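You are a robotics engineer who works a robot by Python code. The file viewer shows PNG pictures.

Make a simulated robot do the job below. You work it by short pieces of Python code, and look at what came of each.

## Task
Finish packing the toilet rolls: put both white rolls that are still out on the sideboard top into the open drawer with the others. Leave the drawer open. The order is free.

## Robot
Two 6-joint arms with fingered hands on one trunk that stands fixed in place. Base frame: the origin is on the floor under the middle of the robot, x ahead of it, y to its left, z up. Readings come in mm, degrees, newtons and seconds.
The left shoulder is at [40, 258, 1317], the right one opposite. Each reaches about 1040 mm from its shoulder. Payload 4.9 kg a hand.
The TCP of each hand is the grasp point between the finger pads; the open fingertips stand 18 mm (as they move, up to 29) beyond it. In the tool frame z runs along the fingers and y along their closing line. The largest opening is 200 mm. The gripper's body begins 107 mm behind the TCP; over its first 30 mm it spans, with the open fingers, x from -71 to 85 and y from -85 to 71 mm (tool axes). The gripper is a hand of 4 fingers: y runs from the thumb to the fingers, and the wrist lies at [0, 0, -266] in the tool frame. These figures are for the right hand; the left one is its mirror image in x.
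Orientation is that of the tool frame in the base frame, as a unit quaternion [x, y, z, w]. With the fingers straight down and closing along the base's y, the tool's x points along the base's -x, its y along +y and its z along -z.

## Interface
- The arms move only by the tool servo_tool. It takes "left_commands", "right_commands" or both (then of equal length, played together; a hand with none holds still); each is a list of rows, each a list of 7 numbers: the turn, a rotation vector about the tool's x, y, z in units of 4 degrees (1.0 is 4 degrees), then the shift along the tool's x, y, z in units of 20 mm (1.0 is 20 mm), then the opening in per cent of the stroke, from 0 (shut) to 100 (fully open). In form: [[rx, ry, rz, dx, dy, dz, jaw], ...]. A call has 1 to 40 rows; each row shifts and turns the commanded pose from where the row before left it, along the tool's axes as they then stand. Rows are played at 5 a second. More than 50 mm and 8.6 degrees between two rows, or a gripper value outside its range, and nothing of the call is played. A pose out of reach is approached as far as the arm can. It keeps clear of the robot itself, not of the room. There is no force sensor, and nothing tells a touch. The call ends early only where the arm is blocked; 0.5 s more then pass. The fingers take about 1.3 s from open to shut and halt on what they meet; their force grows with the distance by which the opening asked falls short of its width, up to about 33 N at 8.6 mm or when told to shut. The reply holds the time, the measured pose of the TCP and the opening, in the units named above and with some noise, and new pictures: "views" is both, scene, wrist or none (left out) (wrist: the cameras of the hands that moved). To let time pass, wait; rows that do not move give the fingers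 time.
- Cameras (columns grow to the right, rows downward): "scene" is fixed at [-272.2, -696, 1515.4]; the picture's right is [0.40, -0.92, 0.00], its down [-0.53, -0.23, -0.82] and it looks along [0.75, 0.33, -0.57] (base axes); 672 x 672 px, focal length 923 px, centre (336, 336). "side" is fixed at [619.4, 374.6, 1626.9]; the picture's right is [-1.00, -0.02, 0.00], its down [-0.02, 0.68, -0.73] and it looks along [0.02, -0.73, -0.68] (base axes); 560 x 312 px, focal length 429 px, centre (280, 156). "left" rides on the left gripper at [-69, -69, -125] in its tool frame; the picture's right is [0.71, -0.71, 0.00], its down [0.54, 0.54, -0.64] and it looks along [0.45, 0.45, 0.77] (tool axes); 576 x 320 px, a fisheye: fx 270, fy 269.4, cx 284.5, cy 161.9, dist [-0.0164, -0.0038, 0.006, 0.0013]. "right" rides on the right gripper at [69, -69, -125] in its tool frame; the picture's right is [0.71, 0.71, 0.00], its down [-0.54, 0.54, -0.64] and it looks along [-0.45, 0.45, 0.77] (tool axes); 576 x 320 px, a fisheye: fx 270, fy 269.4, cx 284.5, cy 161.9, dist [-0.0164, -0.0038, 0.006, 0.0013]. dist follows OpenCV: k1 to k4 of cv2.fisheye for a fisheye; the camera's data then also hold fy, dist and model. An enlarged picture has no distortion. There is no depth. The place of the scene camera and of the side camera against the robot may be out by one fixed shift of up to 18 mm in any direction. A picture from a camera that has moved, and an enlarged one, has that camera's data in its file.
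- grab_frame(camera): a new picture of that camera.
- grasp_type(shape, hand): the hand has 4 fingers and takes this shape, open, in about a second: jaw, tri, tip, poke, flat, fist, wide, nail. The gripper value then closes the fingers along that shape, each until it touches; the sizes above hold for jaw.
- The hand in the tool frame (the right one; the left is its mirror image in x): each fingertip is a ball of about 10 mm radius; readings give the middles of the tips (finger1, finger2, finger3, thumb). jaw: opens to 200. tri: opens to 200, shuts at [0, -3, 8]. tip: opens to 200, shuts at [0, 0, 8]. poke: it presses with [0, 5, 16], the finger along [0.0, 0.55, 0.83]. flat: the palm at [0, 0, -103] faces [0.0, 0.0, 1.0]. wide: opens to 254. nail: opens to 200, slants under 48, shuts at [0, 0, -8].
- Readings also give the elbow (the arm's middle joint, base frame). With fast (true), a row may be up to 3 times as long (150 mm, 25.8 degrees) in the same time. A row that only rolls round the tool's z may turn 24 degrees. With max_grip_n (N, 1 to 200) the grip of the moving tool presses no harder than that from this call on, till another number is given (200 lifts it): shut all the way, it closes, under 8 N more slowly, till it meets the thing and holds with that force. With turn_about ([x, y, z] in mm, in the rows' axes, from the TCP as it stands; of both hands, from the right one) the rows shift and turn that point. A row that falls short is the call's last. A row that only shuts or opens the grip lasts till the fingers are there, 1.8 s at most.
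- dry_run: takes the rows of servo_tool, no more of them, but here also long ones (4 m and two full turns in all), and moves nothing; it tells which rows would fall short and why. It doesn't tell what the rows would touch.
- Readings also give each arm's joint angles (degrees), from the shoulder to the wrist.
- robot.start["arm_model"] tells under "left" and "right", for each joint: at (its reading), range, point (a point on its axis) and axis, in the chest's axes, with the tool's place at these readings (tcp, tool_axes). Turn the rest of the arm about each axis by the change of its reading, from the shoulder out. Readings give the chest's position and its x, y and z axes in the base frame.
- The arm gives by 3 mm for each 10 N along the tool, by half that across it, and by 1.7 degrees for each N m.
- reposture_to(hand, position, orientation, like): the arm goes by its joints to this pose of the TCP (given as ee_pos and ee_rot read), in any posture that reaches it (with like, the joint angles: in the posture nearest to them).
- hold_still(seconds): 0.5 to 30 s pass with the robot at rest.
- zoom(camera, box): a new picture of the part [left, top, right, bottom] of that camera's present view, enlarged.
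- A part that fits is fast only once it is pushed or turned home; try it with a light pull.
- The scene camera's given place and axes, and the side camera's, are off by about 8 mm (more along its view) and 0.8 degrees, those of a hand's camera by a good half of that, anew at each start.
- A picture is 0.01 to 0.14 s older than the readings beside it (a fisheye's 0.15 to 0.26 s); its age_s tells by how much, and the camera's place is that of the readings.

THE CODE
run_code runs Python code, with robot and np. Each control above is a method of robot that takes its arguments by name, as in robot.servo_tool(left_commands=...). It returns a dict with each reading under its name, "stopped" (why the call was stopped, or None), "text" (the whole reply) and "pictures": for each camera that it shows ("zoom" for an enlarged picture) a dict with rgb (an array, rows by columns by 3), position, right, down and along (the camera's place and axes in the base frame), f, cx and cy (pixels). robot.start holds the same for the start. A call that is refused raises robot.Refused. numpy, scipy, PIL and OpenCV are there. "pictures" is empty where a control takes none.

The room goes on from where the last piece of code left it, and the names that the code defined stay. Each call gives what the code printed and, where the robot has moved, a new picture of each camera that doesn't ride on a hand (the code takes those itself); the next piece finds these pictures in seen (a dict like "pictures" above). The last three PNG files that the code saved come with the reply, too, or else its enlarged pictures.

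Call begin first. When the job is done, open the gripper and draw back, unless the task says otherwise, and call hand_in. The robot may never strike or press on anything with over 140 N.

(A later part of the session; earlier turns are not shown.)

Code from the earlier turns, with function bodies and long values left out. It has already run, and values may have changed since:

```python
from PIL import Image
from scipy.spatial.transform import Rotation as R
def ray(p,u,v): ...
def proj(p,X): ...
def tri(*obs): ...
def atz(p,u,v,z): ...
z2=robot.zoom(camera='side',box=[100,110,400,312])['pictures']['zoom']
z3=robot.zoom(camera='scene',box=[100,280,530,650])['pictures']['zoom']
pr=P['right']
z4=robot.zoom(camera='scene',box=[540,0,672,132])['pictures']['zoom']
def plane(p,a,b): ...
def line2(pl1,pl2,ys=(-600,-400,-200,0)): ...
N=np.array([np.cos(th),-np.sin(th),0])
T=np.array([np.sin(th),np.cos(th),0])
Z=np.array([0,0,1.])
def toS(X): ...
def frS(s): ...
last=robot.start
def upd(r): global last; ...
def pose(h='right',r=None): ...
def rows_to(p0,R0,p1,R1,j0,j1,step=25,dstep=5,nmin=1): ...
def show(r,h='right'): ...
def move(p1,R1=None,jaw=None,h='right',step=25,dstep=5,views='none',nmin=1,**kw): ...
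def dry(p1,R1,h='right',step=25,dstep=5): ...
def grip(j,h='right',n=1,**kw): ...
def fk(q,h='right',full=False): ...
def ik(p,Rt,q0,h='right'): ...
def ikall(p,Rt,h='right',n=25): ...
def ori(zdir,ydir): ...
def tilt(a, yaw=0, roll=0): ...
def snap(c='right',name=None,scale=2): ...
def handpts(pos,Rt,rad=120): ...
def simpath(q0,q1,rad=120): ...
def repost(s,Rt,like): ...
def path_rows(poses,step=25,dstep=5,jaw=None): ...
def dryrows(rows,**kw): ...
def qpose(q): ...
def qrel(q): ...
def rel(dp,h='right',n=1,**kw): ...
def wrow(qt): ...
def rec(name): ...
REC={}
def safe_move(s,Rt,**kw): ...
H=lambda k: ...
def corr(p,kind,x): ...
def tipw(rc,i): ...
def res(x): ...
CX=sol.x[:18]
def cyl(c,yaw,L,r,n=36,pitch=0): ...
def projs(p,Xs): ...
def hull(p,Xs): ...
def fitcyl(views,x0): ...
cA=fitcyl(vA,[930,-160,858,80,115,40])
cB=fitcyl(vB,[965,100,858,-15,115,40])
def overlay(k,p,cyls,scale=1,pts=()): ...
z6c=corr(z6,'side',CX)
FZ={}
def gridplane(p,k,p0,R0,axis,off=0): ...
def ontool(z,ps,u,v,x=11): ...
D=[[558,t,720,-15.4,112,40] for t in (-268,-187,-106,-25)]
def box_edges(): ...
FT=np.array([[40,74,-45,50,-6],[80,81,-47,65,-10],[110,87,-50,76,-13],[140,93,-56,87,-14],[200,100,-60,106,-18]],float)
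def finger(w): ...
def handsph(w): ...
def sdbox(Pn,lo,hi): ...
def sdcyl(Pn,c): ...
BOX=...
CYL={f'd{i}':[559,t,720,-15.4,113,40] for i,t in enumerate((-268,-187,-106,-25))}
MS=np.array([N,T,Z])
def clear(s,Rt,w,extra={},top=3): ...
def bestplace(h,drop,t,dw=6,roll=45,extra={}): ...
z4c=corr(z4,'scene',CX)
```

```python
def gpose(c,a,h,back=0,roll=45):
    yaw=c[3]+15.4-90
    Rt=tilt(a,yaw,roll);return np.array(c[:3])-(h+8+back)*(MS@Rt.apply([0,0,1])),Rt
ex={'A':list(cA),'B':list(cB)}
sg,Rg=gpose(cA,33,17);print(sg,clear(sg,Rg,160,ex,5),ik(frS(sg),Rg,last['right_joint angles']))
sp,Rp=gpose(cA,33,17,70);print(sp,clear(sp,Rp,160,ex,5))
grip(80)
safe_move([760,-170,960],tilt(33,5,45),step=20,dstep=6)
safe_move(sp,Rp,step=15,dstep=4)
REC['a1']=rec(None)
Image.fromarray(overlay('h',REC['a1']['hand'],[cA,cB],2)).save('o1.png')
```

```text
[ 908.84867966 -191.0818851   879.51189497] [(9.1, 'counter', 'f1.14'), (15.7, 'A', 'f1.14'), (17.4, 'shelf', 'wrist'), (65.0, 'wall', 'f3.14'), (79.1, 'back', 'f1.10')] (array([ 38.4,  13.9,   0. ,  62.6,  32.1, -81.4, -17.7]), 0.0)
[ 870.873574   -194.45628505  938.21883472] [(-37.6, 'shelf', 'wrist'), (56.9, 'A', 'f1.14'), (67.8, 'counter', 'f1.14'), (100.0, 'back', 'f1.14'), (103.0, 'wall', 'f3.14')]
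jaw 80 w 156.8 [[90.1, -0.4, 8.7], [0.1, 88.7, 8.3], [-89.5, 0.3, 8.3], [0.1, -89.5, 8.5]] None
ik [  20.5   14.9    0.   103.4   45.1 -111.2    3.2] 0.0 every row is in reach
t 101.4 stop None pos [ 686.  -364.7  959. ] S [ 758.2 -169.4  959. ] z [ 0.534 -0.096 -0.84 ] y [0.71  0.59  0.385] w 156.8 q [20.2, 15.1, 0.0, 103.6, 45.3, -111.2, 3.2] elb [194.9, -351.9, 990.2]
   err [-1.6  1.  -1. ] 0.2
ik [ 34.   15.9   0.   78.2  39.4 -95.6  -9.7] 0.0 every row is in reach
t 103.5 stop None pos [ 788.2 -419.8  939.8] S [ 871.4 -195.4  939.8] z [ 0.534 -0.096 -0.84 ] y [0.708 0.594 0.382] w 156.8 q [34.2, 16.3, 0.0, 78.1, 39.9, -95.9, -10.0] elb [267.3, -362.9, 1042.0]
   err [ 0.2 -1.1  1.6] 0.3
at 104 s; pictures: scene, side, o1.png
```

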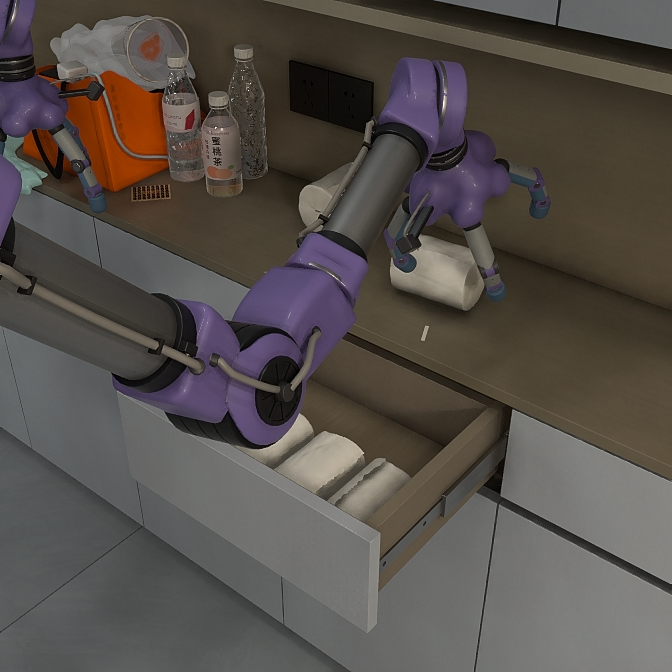

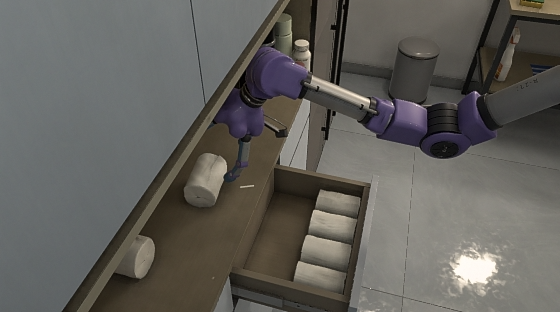

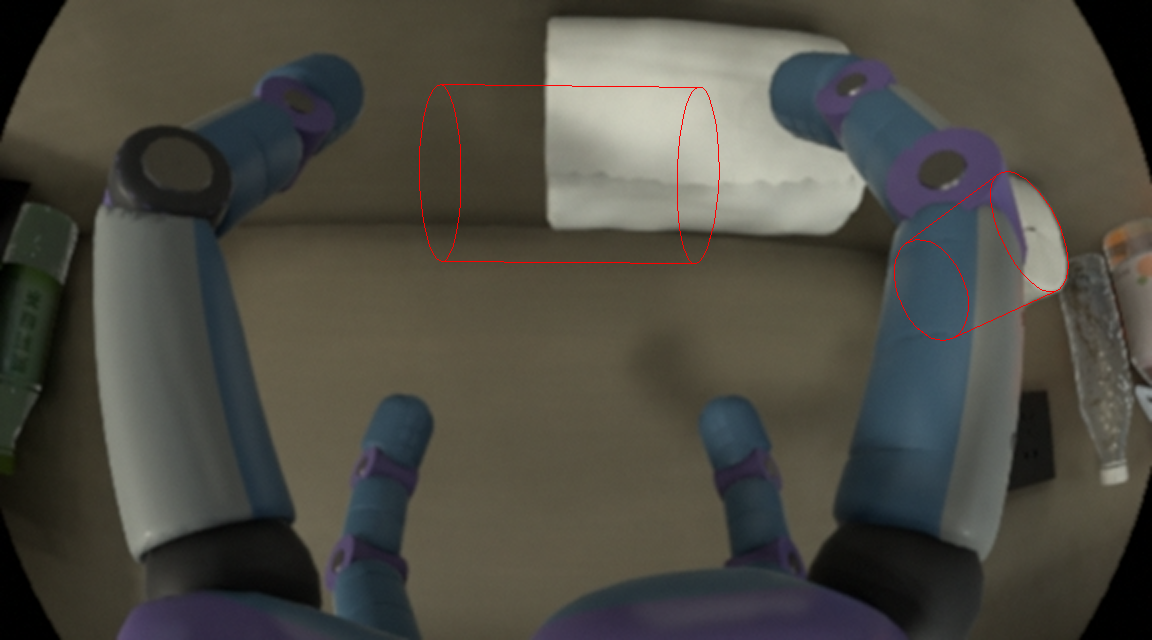

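```python
upd(robot.hold_still(seconds=1.0));show(last)
za=robot.zoom(camera='side',box=[160,20,340,120])['pictures']['zoom']
zb=robot.zoom(camera='scene',box=[360,20,560,220])['pictures']['zoom']
zc=robot.zoom(camera='scene',box=[360,180,540,360])['pictures']['zoom']
zd=robot.zoom(camera='side',box=[130,130,310,230])['pictures']['zoom']
ha=snap('right')
print(np.abs(ha['rgb'].astype(int)-REC['a1']['hand']['rgb']).mean())
Image.fromarray(np.c_[zb['rgb'].transpose(0,2,1),zc['rgb'].transpose(0,2,1)].transpose(0,2,1)).save('o1.png')
Image.fromarray(np.r_[za['rgb'],zd['rgb']]).resize((1120,1248),Image.LANCZOS).save('o2.png')
Image.fromarray(overlay('h',ha,[],2)).save('o3.png')
```

```text
t 105.1 stop None pos [ 788.1 -419.5  939.5] S [ 871.2 -195.2  939.5] z [ 0.536 -0.097 -0.839] y [0.708 0.593 0.383] w 156.8 q [34.1, 16.3, 0.0, 78.2, 39.8, -95.8, -9.9] elb [267.3, -362.9, 1042.0]
4.054553674768519
at 105 s; pictures: scene, side, o1.png, o2.png, o3.png
```

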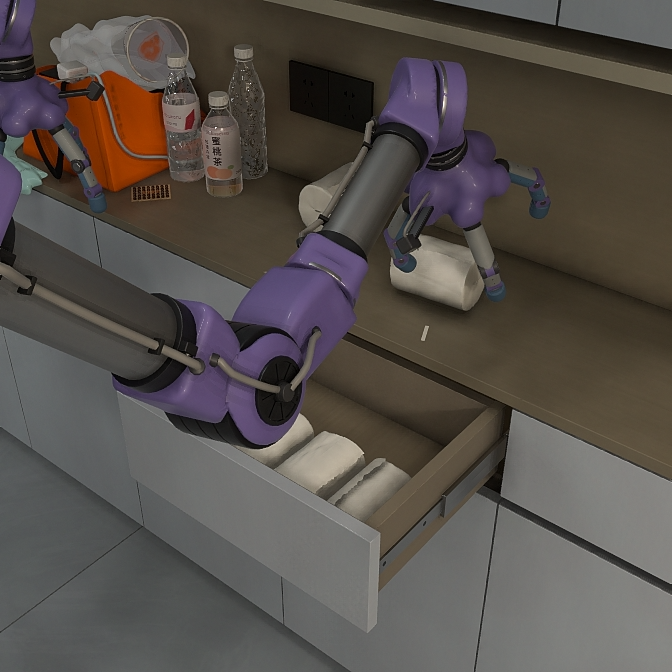

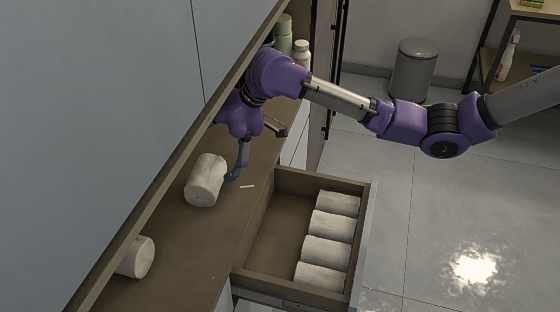

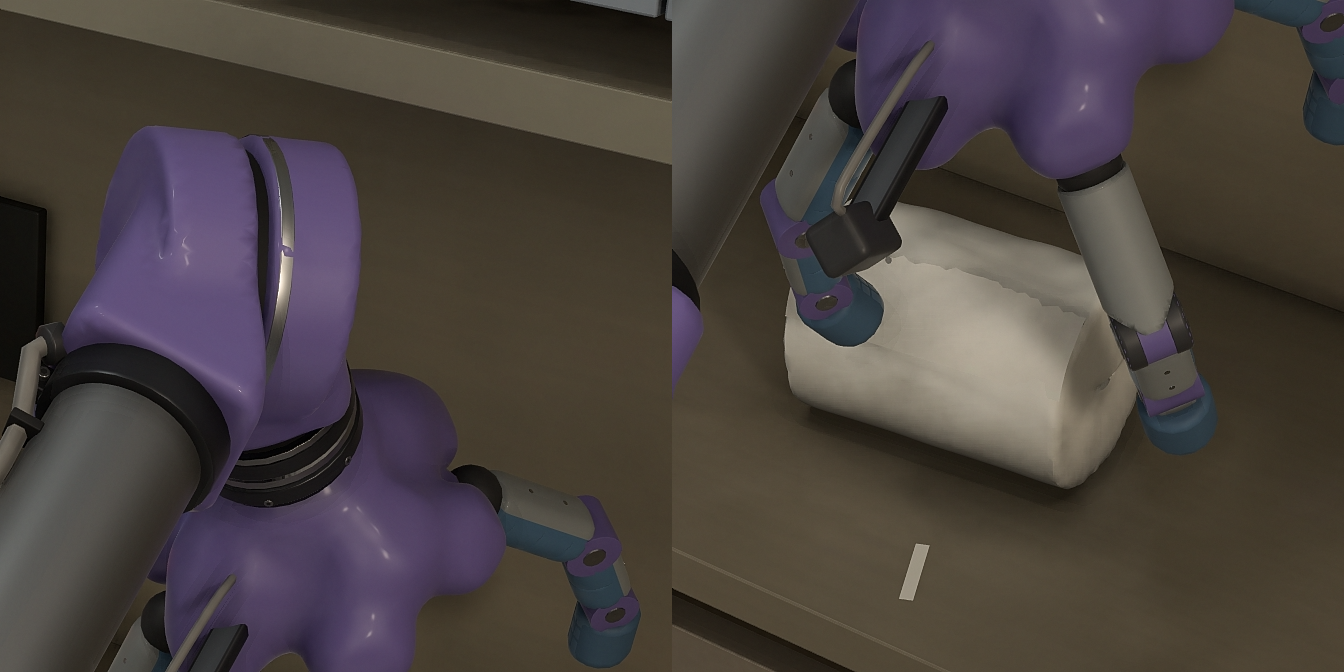

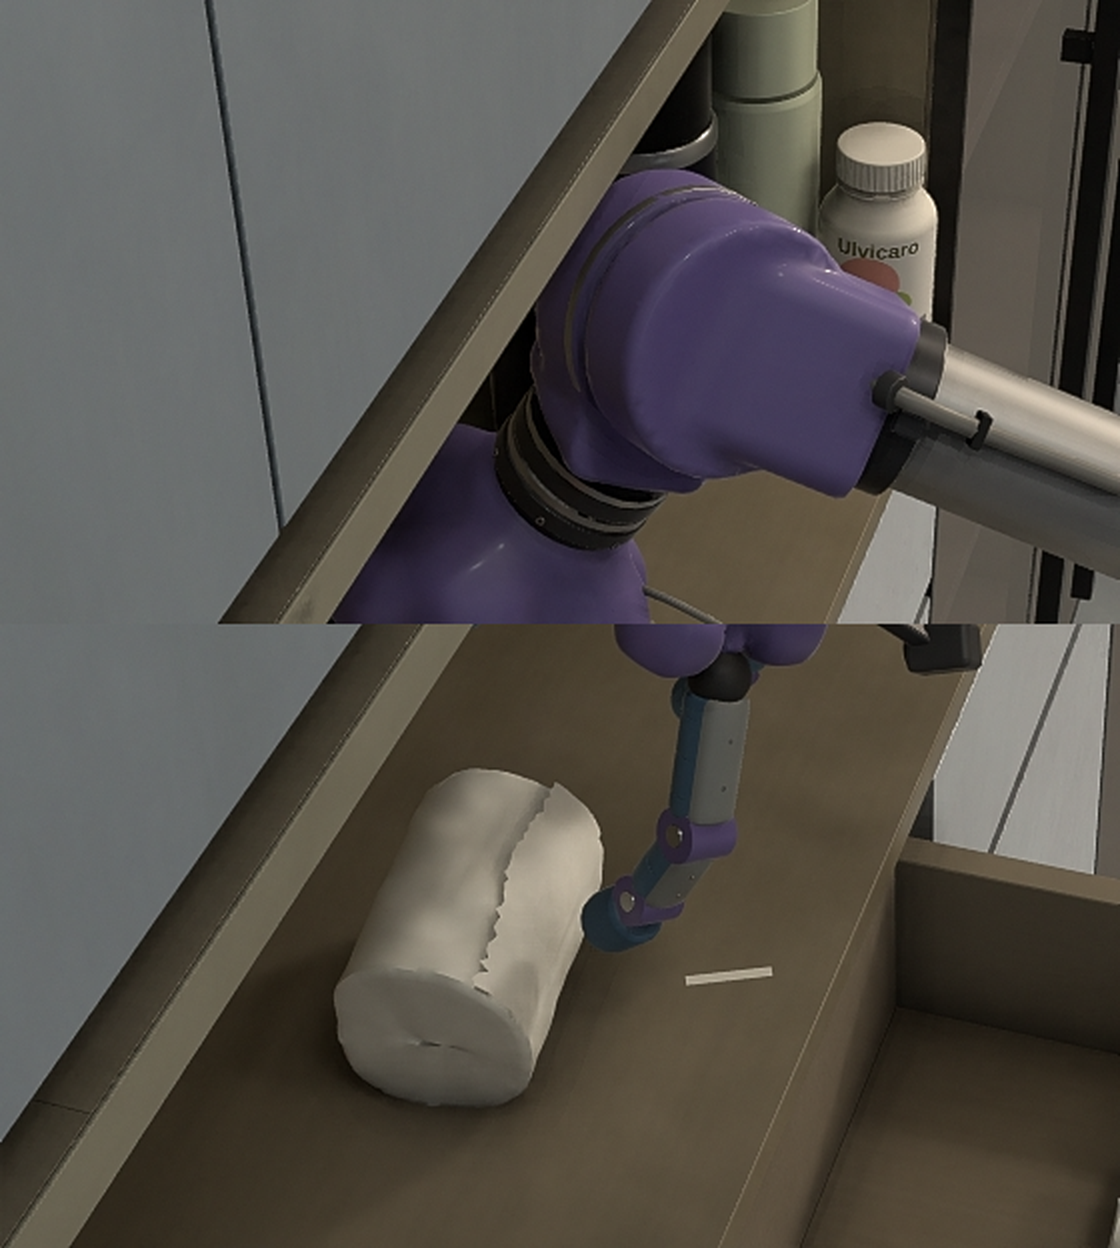

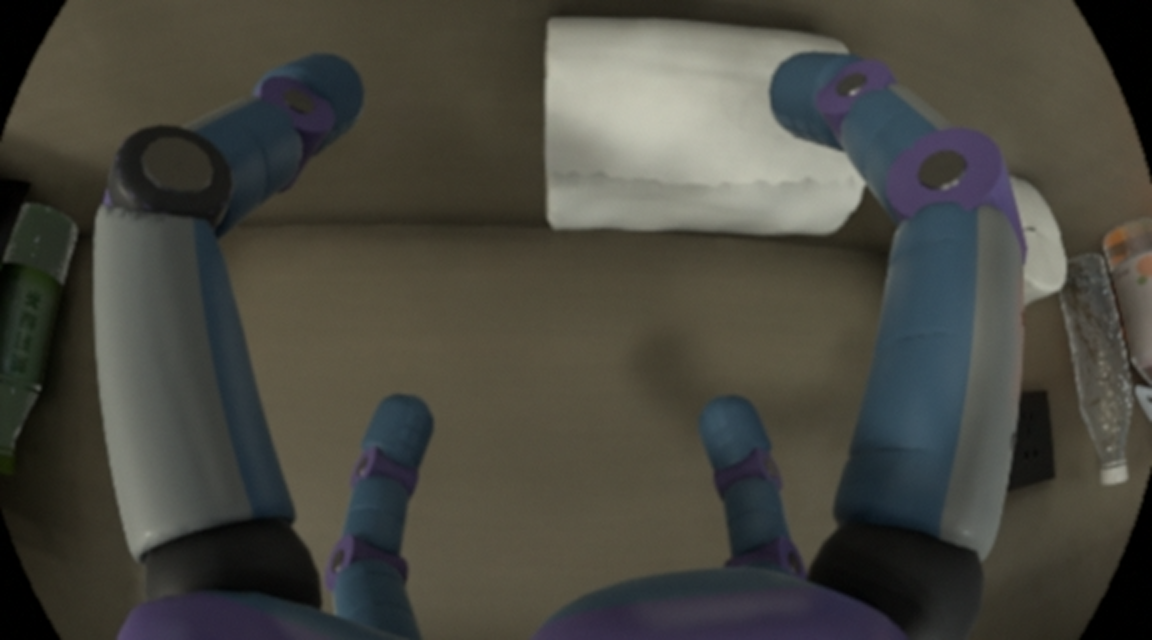

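```python
vA2=[('h',ha,[(549,20),(545,120),(551,228),(700,233),(825,234),(860,195),(650,18),(760,28),(835,40)]),
('scene',zc,[(113,345),(122,395),(250,443),(390,488),(440,455),(461,400),(240,206),(330,228),(405,255)]),
('side',zd,[(u/2,(v-624)/2) for u,v in [(335,1000),(350,1070),(430,1105),(510,1098),(560,1000),(603,850),(560,783),(480,768),(420,800),(375,905)]])]
cA=fitcyl(vA2,[890,-145,858,80,112,40])
_hs=handsph
def handsph(w):
    Hs,lab=_hs(w);Hs[-2,3]=60;return Hs,lab
ex={'A':list(cA),'B':list(cB)}
sg,Rg=gpose(cA,36,17);print(sg,clear(sg,Rg,160,ex,5),ik(frS(sg),Rg,last['right_joint angles']))
sp,Rp=gpose(cA,36,17,65);print(sp,clear(sp,Rp,160,ex,5))
def pathclear(s1,R1,w,extra,n=10):
    p0,R0=pose();s0=MS@p0;rv=(R0.inv()*R1).as_rotvec();worst={}
    for u in np.linspace(0,1,n+1):
        for d,k,l in clear(s0*(1-u)+np.array(s1)*u,R0*R.from_rotvec(rv*u),w,extra,20):
            if k not in worst or d<worst[k][0]:worst[k]=(d,k,l,round(float(u),1))
    return sorted(worst.values())[:4]
print(pathclear(sp,Rp,160,ex))
Image.fromarray(overlay('h',ha,[cA],2)).save('o1.png')
```

```text
[ 881.7 -144.   857.2   81.7  111.3   41.9] rms 1.1
[ 867.06897478 -145.84131111  877.44691908] [(4.6, 'counter', 'f1.14'), (14.2, 'A', 'f1.14'), (45.7, 'back', 'f1.13'), (57.1, 'shelf', 'wrist'), (106.3, 'wall', 'f3.14')] (array([ 30.1,  10.2,   0. ,  75.5,  29.4, -82.9, -15.3]), 0.0)
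[ 829.15438637 -150.55146871  930.03302372] [(32.8, 'shelf', 'wrist'), (51.4, 'A', 'f1.14'), (57.2, 'counter', 'f1.14'), (79.3, 'back', 'f1.14'), (127.8, 'sideR', 'th.14')]
[(-14.0, 'shelf', 'wrist', 0.0), (22.7, 'A', 'f1.14', 0.0), (57.2, 'counter', 'f1.14', 1.0), (79.3, 'back', 'f1.14', 1.0)]
at 105 s; pictures: o1.png
```

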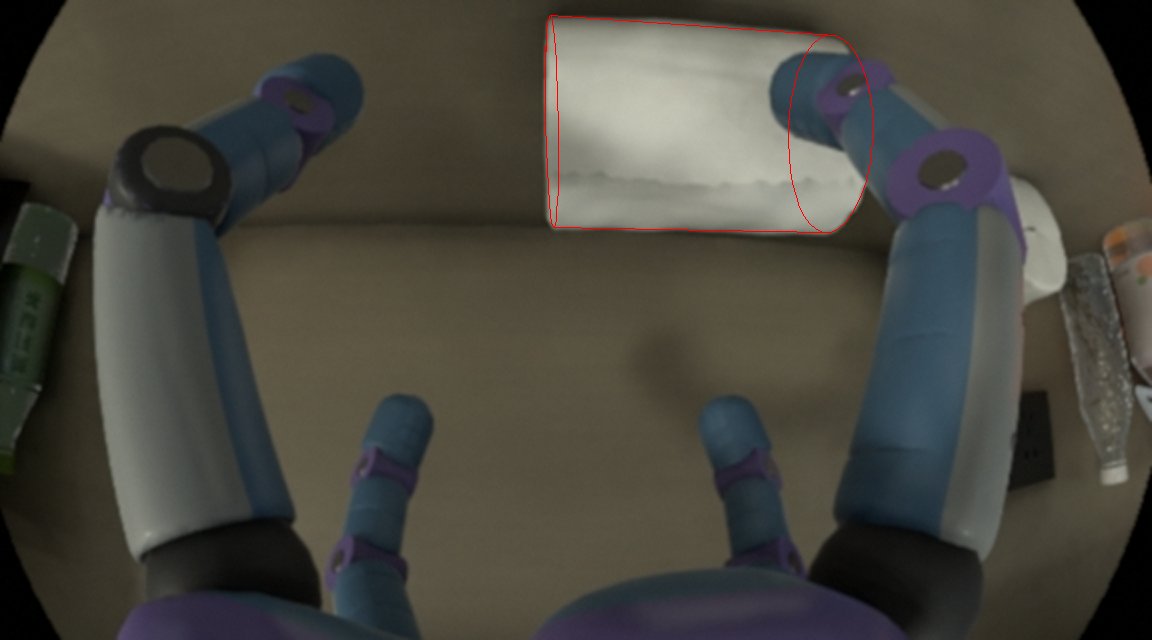

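```python
sg,Rg=gpose(cA,32,16);print(sg,clear(sg,Rg,155,ex,4))
sp,Rp=gpose(cA,32,16,55);print(sp,clear(sp,Rp,155,ex,4));print(pathclear(sp,Rp,160,ex))
safe_move(sp,Rp,step=12,dstep=3)
REC['a2']=rec(None)
Image.fromarray(overlay('h',REC['a2']['hand'],[cA],2)).save('o1.png')
```

```text
[ 869.03046558 -145.59763364  877.57464853] [(9.0, 'counter', 'f1.14'), (11.8, 'A', 'f1.14'), (43.1, 'shelf', 'wrist'), (49.5, 'back', 'f1.14')]
[ 840.10724158 -149.19078734  924.21729382] [(11.1, 'shelf', 'wrist'), (41.6, 'A', 'f1.14'), (55.6, 'counter', 'f1.14'), (78.8, 'back', 'f1.14')]
[(-14.0, 'shelf', 'wrist', 0.0), (22.7, 'A', 'f1.14', 0.0), (54.7, 'counter', 'f1.14', 1.0), (77.7, 'back', 'f1.14', 1.0)]
ik [ 30.7  11.1   0.   83.   36.9 -98.5  -8.5] 0.0 every row is in reach
t 106.6 stop None pos [ 770.6 -366.9  923.4] S [ 840.4 -149.1  923.4] z [ 0.523 -0.086 -0.848] y [0.701 0.61  0.37 ] w 156.8 q [30.6, 10.9, 0.0, 83.0, 36.2, -98.4, -8.3] elb [254.2, -330.4, 1018.9]
   err [ 0.3  0.  -0.8] 0.6
at 107 s; pictures: scene, side, o1.png
```

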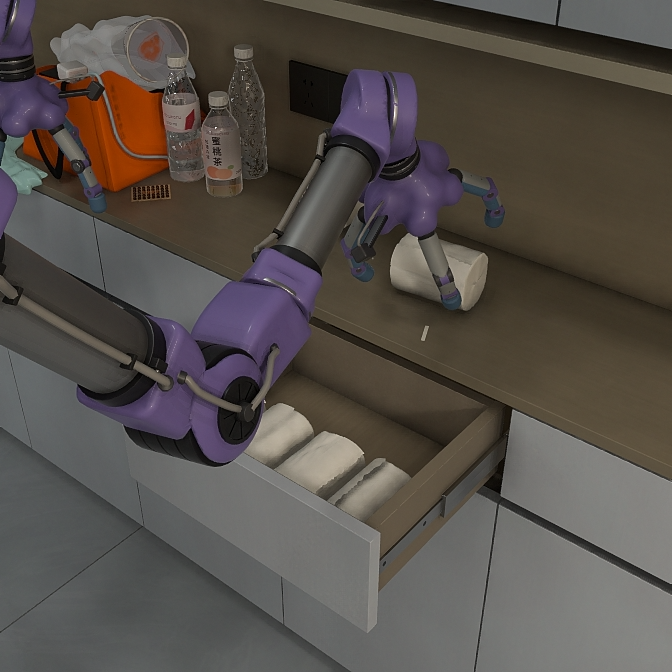

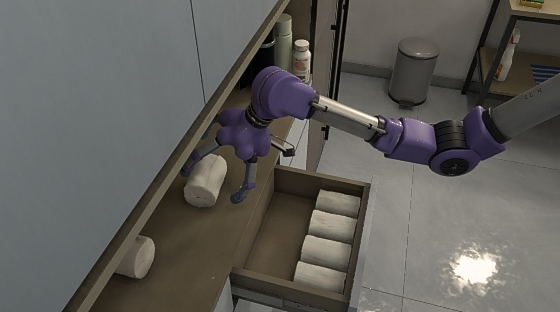

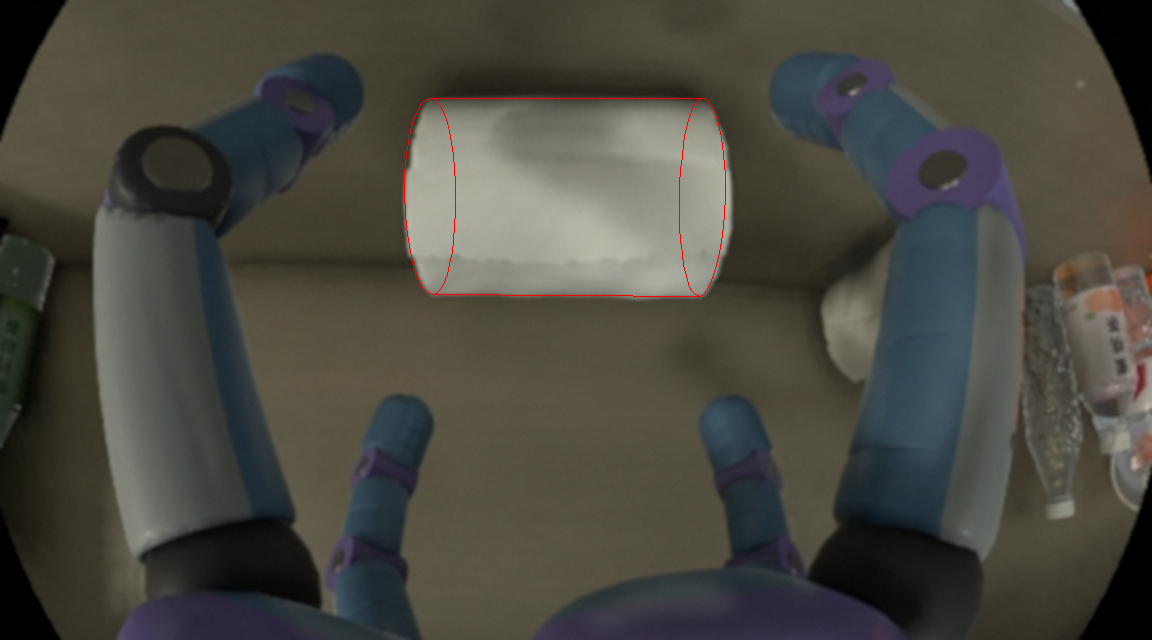

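```python
cA[1]+=1
sg,Rg=gpose(cA,32,16)
move(frS(sg),Rg,step=8,jaw=74)
upd(robot.hold_still(seconds=0.5));show(last)
grip(66)
REC['a3']=rec(None)
Image.fromarray(overlay('h',REC['a3']['hand'],[cA],2)).save('o1.png')
zd=robot.zoom(camera='side',box=[130,120,310,220])['pictures']['zoom'];Image.fromarray(overlay('side',zd,[cA],2)).save('o2.png')
```

```text
t 109.0 stop None pos [ 799.7 -370.   877.1] S [ 869.2 -144.4  877.1] z [ 0.517 -0.074 -0.853] y [0.698 0.613 0.37 ] w 148.2 q [33.6, 10.0, 0.0, 71.6, 31.9, -88.1, -14.3] elb [273.4, -321.5, 1032.4]
   err [ 0.3  0.2 -0.5] 0.5
t 109.5 stop None pos [ 799.7 -370.   877.1] S [ 869.2 -144.4  877.1] z [ 0.517 -0.074 -0.853] y [0.698 0.613 0.37 ] w 148.2 q [33.5, 10.0, 0.0, 71.7, 31.8, -88.0, -14.3] elb [273.4, -321.5, 1032.4]
jaw 66 w 131.4 [[74.6, -0.9, 8.0], [0.1, 76.5, 8.1], [-75.1, -0.1, 8.8], [-0.6, -75.0, 7.8]] None
at 112 s; pictures: scene, side, o1.png, o2.png
```

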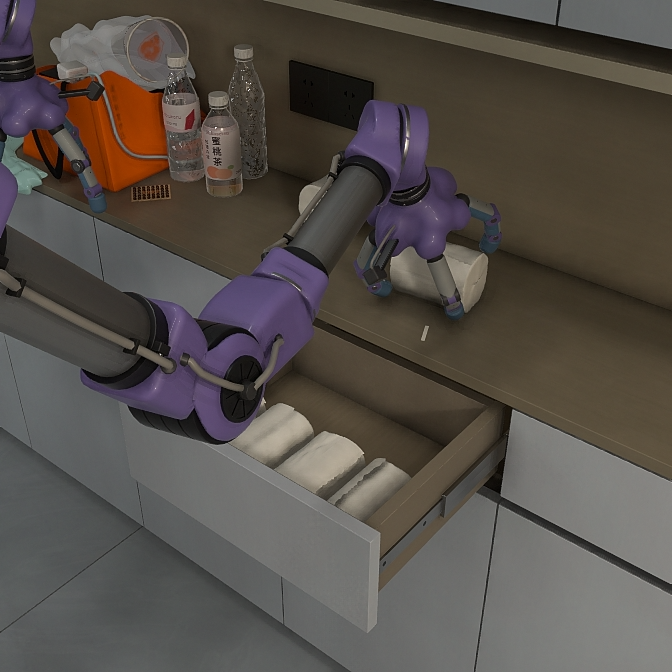

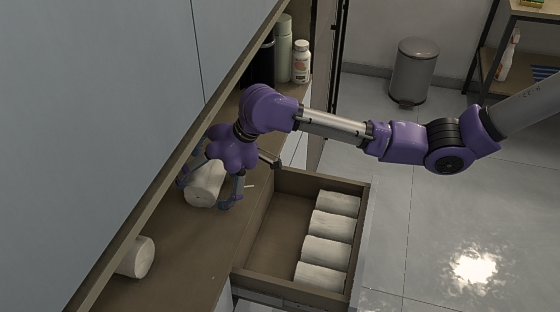

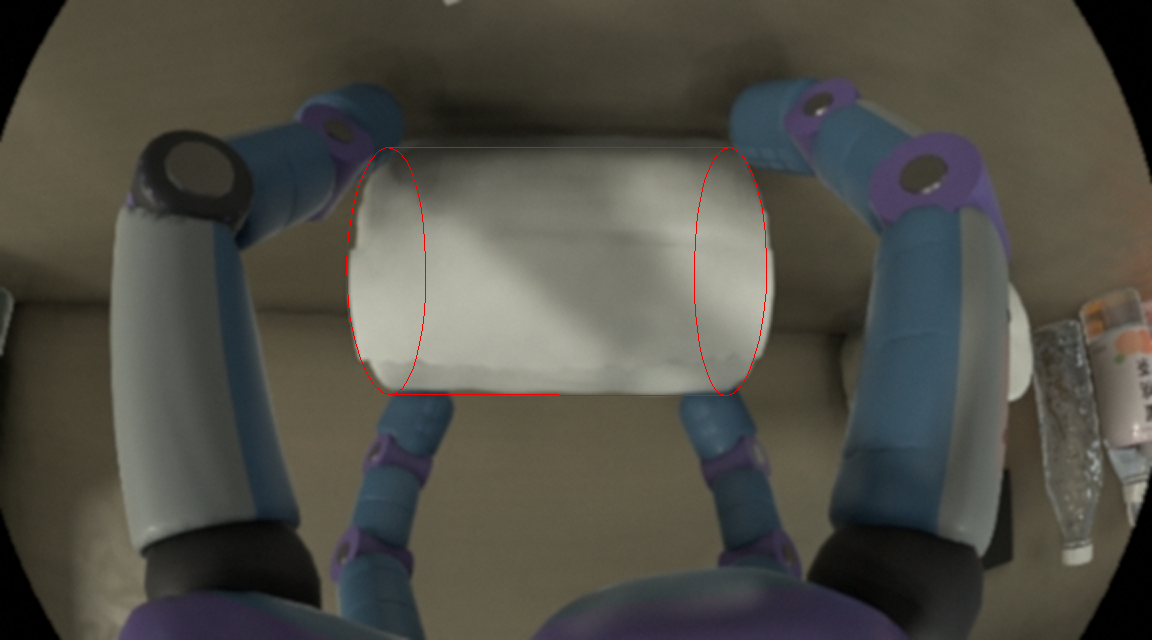

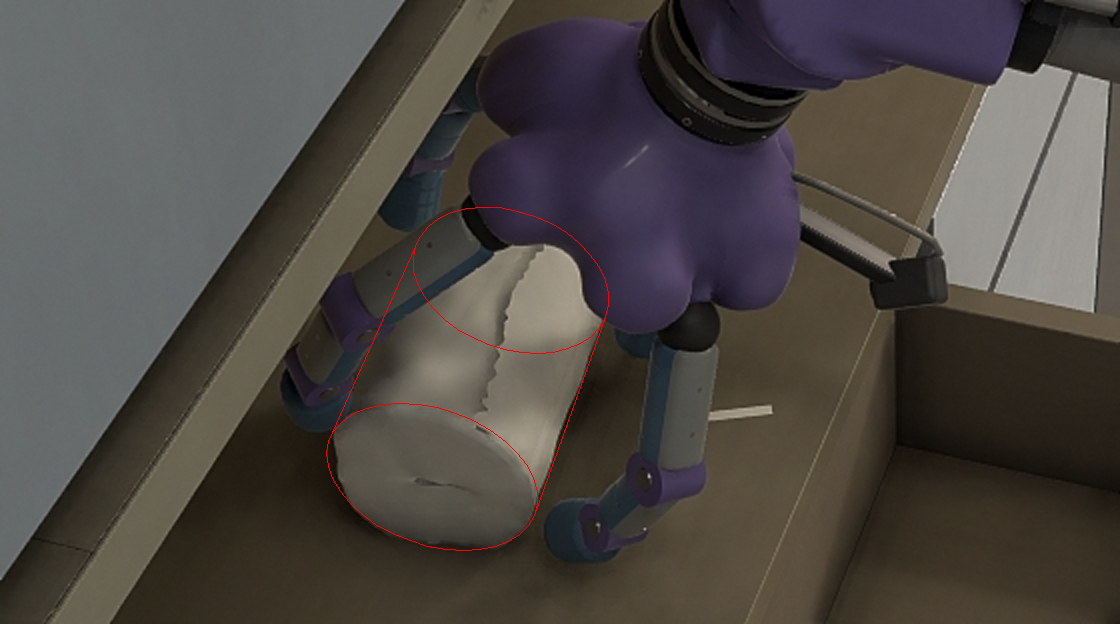

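```python
rel(-1.2*T)
r=grip(40,max_grip_n=10)
upd(robot.hold_still(seconds=0.7));show(last);print(last['right_fingertips'])
REC['a4']=rec(None)
Image.fromarray(overlay('h',REC['a4']['hand'],[cA],2)).save('o1.png')
zd=robot.zoom(camera='side',box=[130,120,310,220])['pictures']['zoom'];Image.fromarray(overlay('side',zd,[cA],2)).save('o2.png')
```

```text
jaw 40 w 87.9 [[55.6, -0.7, 8.6], [-1.1, 56.2, 8.9], [-56.6, 1.1, 10.1], [-0.2, -54.3, 10.0]] None
t 113.9 stop None pos [ 799.2 -371.2  877.2] S [ 869.1 -145.6  877.2] z [ 0.519 -0.072 -0.852] y [0.695 0.615 0.372] w 77.6 q [33.6, 10.1, 0.0, 71.5, 31.9, -88.0, -14.4] elb [272.0, -321.3, 1026.0]
[[48.7, -0.6, 7.7], [-2.9, 46.4, 7.0], [-47.6, 1.8, 6.6], [0.6, -45.6, 7.6]]
at 115 s; pictures: scene, side, o1.png, o2.png
```

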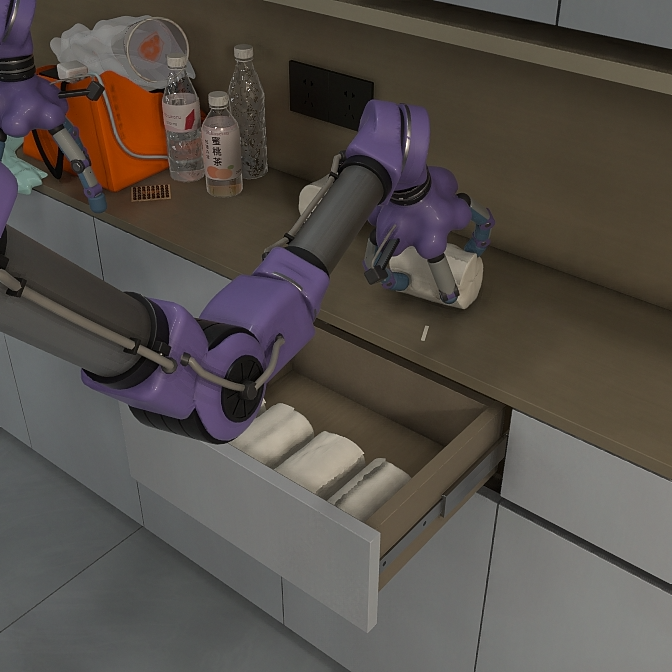

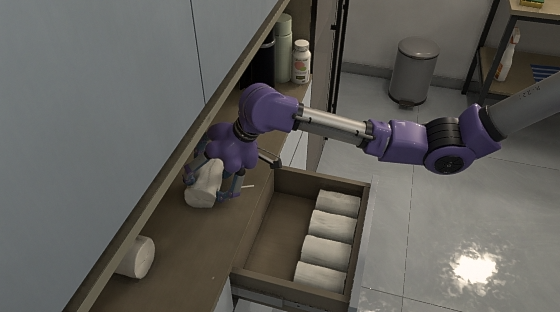

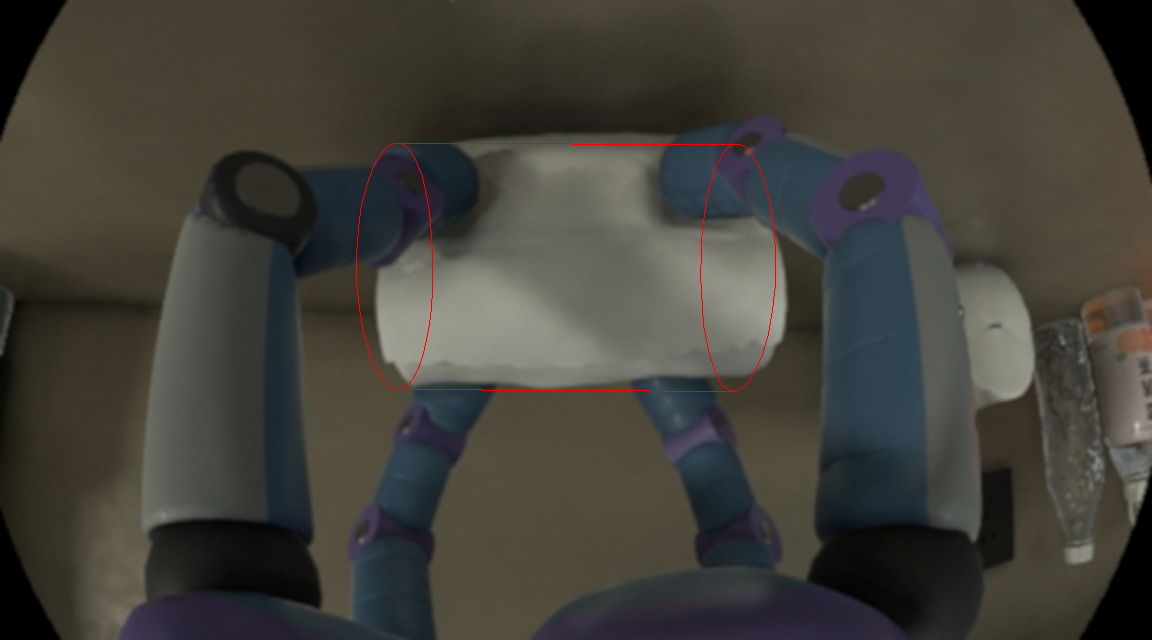

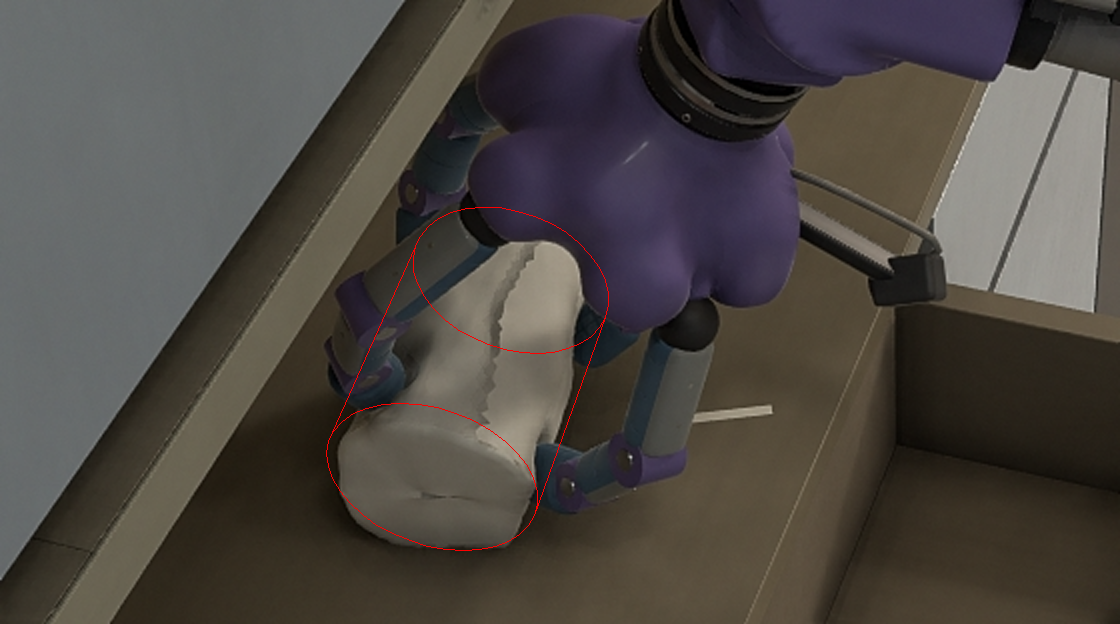

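```python
grip(44)
p0,R0=pose();print(pathclear(MS@p0+[-20,0,35],R0,90,{'B':list(cB)}))
move(p0+frS([-20,0,35]),R0,step=6)
REC['a5']=rec(None);print(last['right_fingertips'])
Image.fromarray(overlay('h',REC['a5']['hand'],[],2)).save('o1.png')
zd=robot.zoom(camera='side',box=[130,110,310,210])['pictures']['zoom'];Image.fromarray(overlay('side',zd,[cA],2)).save('o2.png')
```

```text
jaw 44 w 88.1 [[52.1, -1.2, 8.1], [-1.0, 52.8, 8.7], [-52.8, 0.7, 6.6], [0.7, -53.3, 7.9]] None
[(13.4, 'shelf', 'wrist', 1.0), (22.3, 'counter', 'th.14', 0.0), (67.8, 'back', 'f1.10', 0.0), (124.7, 'wall', 'f3.10', 0.0)]
t 117.9 stop None pos [ 780.8 -365.7  912.6] S [ 849.9 -145.2  912.6] z [ 0.519 -0.072 -0.852] y [0.695 0.615 0.372] w 80.0 q [31.9, 10.7, 0.0, 79.4, 35.7, -96.1, -10.2] elb [262.2, -330.3, 1022.2]
   err [ 0.9 -1.1 -1. ] 0.0
[[52.3, -2.5, 9.5], [-1.9, 50.4, 8.0], [-51.4, 0.7, 9.3], [0.2, -50.9, 8.9]]
at 118 s; pictures: scene, side, o1.png, o2.png
```

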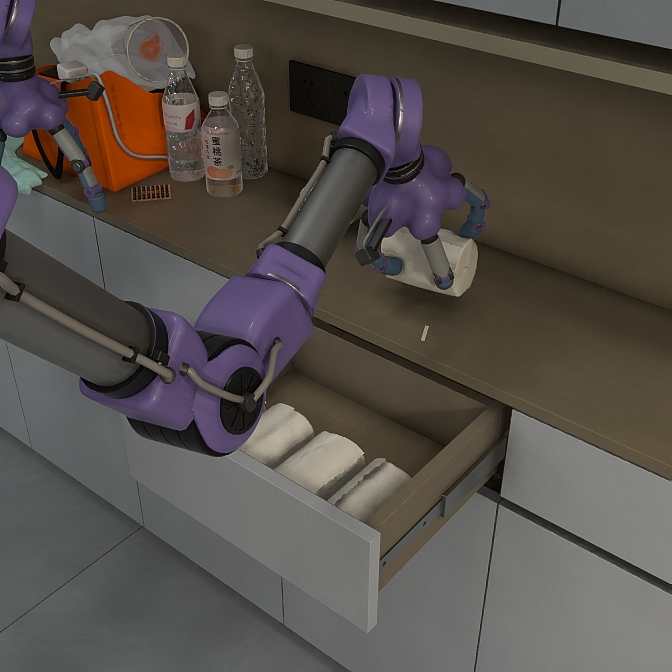

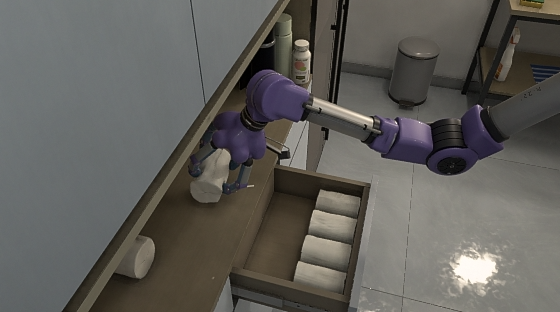

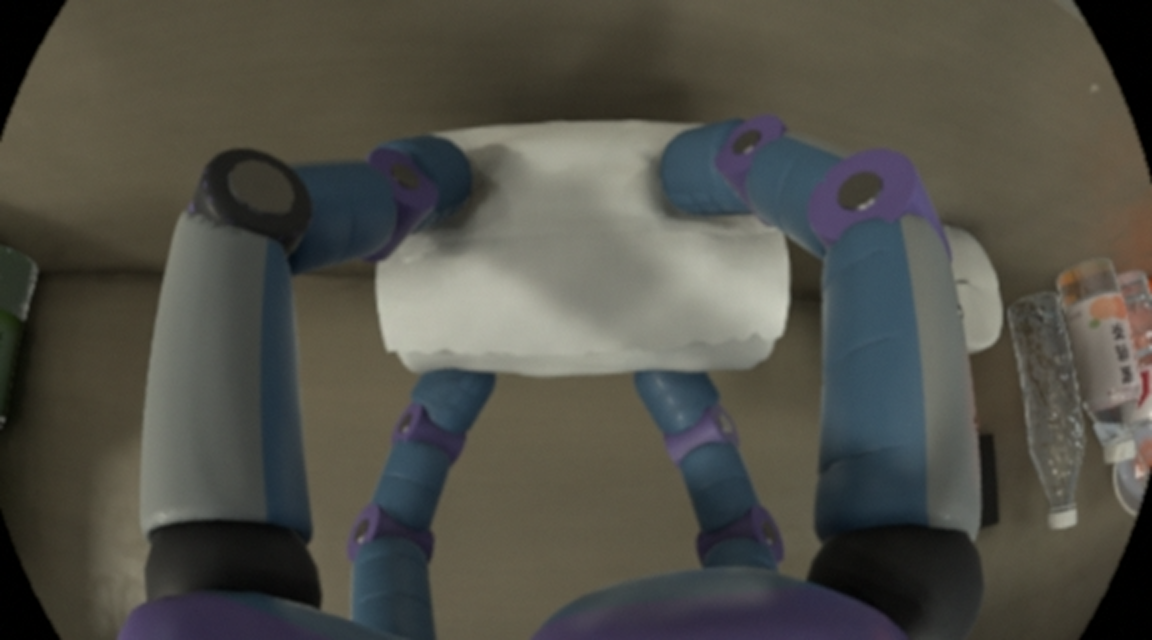

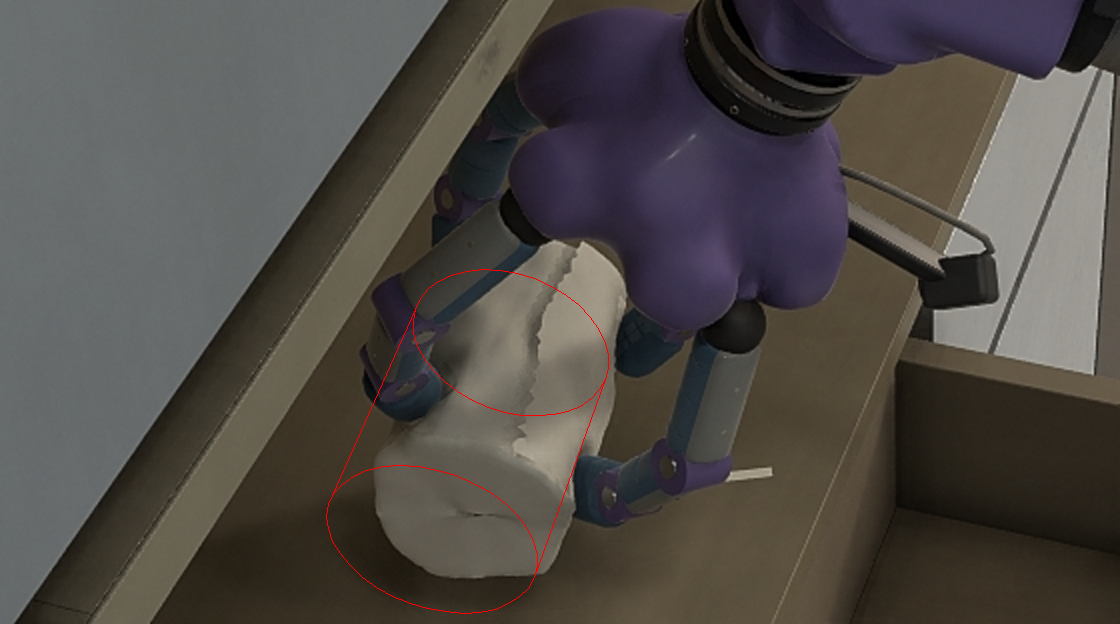

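```python
grip(41)
p0,R0=pose();exB={'B':list(cB)}
s1=[720,-190,912];print(pathclear(s1,tilt(28,3,45),85,exB))
safe_move(s1,tilt(28,3,45),step=12,dstep=2)
Rpl=tilt(10,0,45);zs=MS@Rpl.apply([0,0,1])
for w in (82,110,120):
    for n in (682,686,690): print(w,n,clear(np.array([n,-228,722])-30*zs,Rpl,w))
s2=np.array([686,-228,850])-30*zs;print(pathclear(s2,Rpl,85,exB))
safe_move(s2,Rpl,step=10,dstep=2)
REC['a6']=rec(None);print(last['right_fingertips'])
Image.fromarray(overlay('h',REC['a6']['hand'],[],2,box_edges())).save('o1.png')
zd=robot.zoom(camera='side',box=[190,110,410,260])['pictures']['zoom'];Image.fromarray(overlay('side',zd,[[686,-228,850,74.6,112,41]],2)).save('o2.png')
```

```text
jaw 41 w 84.4 [[53.0, -1.6, 9.2], [-1.3, 51.5, 8.0], [-51.3, 1.1, 7.6], [-0.5, -52.2, 8.2]] None
[(13.1, 'shelf', 'wrist', 0.0), (57.4, 'counter', 'th.14', 0.0), (79.9, 'back', 'th.14', 0.4), (121.5, 'sideR', 'th.14', 1.0)]
ik [  14.5   17.2    0.   105.5   48.  -112.7    7.3] 0.0 every row is in reach
t 122.3 stop None pos [ 642.8 -375.1  910.8] S [ 719.3 -190.9  910.8] z [ 0.462 -0.1   -0.881] y [0.758 0.56  0.334] w 76.6 q [13.7, 17.6, 0.0, 105.9, 47.8, -112.0, 6.9] elb [159.5, -371.0, 979.9]
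   err [-0.9 -0.7 -1.2] 0.3
82 682 [(-2.9, 'd1', 'f1.9'), (-2.8, 'd0', 'th.9'), (6.7, 'counter', 'f2.5')]
82 686 [(0.3, 'd1', 'f1.8'), (0.4, 'd0', 'th.8'), (2.7, 'counter', 'f2.5')]
82 690 [(-1.3, 'counter', 'f2.5'), (3.4, 'back', 'f2.6'), (3.6, 'd1', 'f1.8')]
110 682 [(-7.7, 'd1', 'f1.9'), (-7.4, 'd0', 'th.9'), (3.3, 'counter', 'f2.5')]
110 686 [(-4.7, 'd1', 'f1.9'), (-4.5, 'd0', 'th.9'), (-0.7, 'counter', 'f2.5')]
110 690 [(-4.7, 'counter', 'f2.5'), (-1.1, 'd1', 'f1.9'), (-1.0, 'd0', 'th.9')]
120 682 [(-9.5, 'd0', 'th.10'), (-9.5, 'd1', 'f1.10'), (2.3, 'counter', 'f2.5')]
120 686 [(-5.9, 'd1', 'f1.9'), (-5.6, 'd0', 'th.9'), (-1.7, 'counter', 'f2.5')]
120 690 [(-5.7, 'counter', 'f2.5'), (-2.8, 'd1', 'f1.9'), (-2.6, 'd0', 'th.9')]
[(55.0, 'counter', 'f2.14', 1.0), (67.4, 'shelf', 'wrist', 1.0), (76.5, 'back', 'f2.14', 1.0), (82.7, 'sideR', 'th.14', 1.0)]
ik [  18.3   21.6    0.    97.8   69.5 -134.5   22.4] 0.0 every row is in reach
t 124.5 stop None pos [ 597.3 -400.2  878.3] S [ 682.1 -227.2  878.3] z [ 0.173 -0.05  -0.984] y [0.858 0.497 0.126] w 76.7 q [17.9, 21.7, 0.0, 98.1, 68.9, -133.7, 22.0] elb [177.3, -395.9, 997.3]
   err [ 1.5  0.4 -1.2] 0.4
[[49.9, -1.4, 9.2], [-2.3, 47.0, 8.3], [-48.9, 0.6, 8.0], [0.0, -49.2, 8.3]]
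at 125 s; pictures: scene, side, o1.png, o2.png
```

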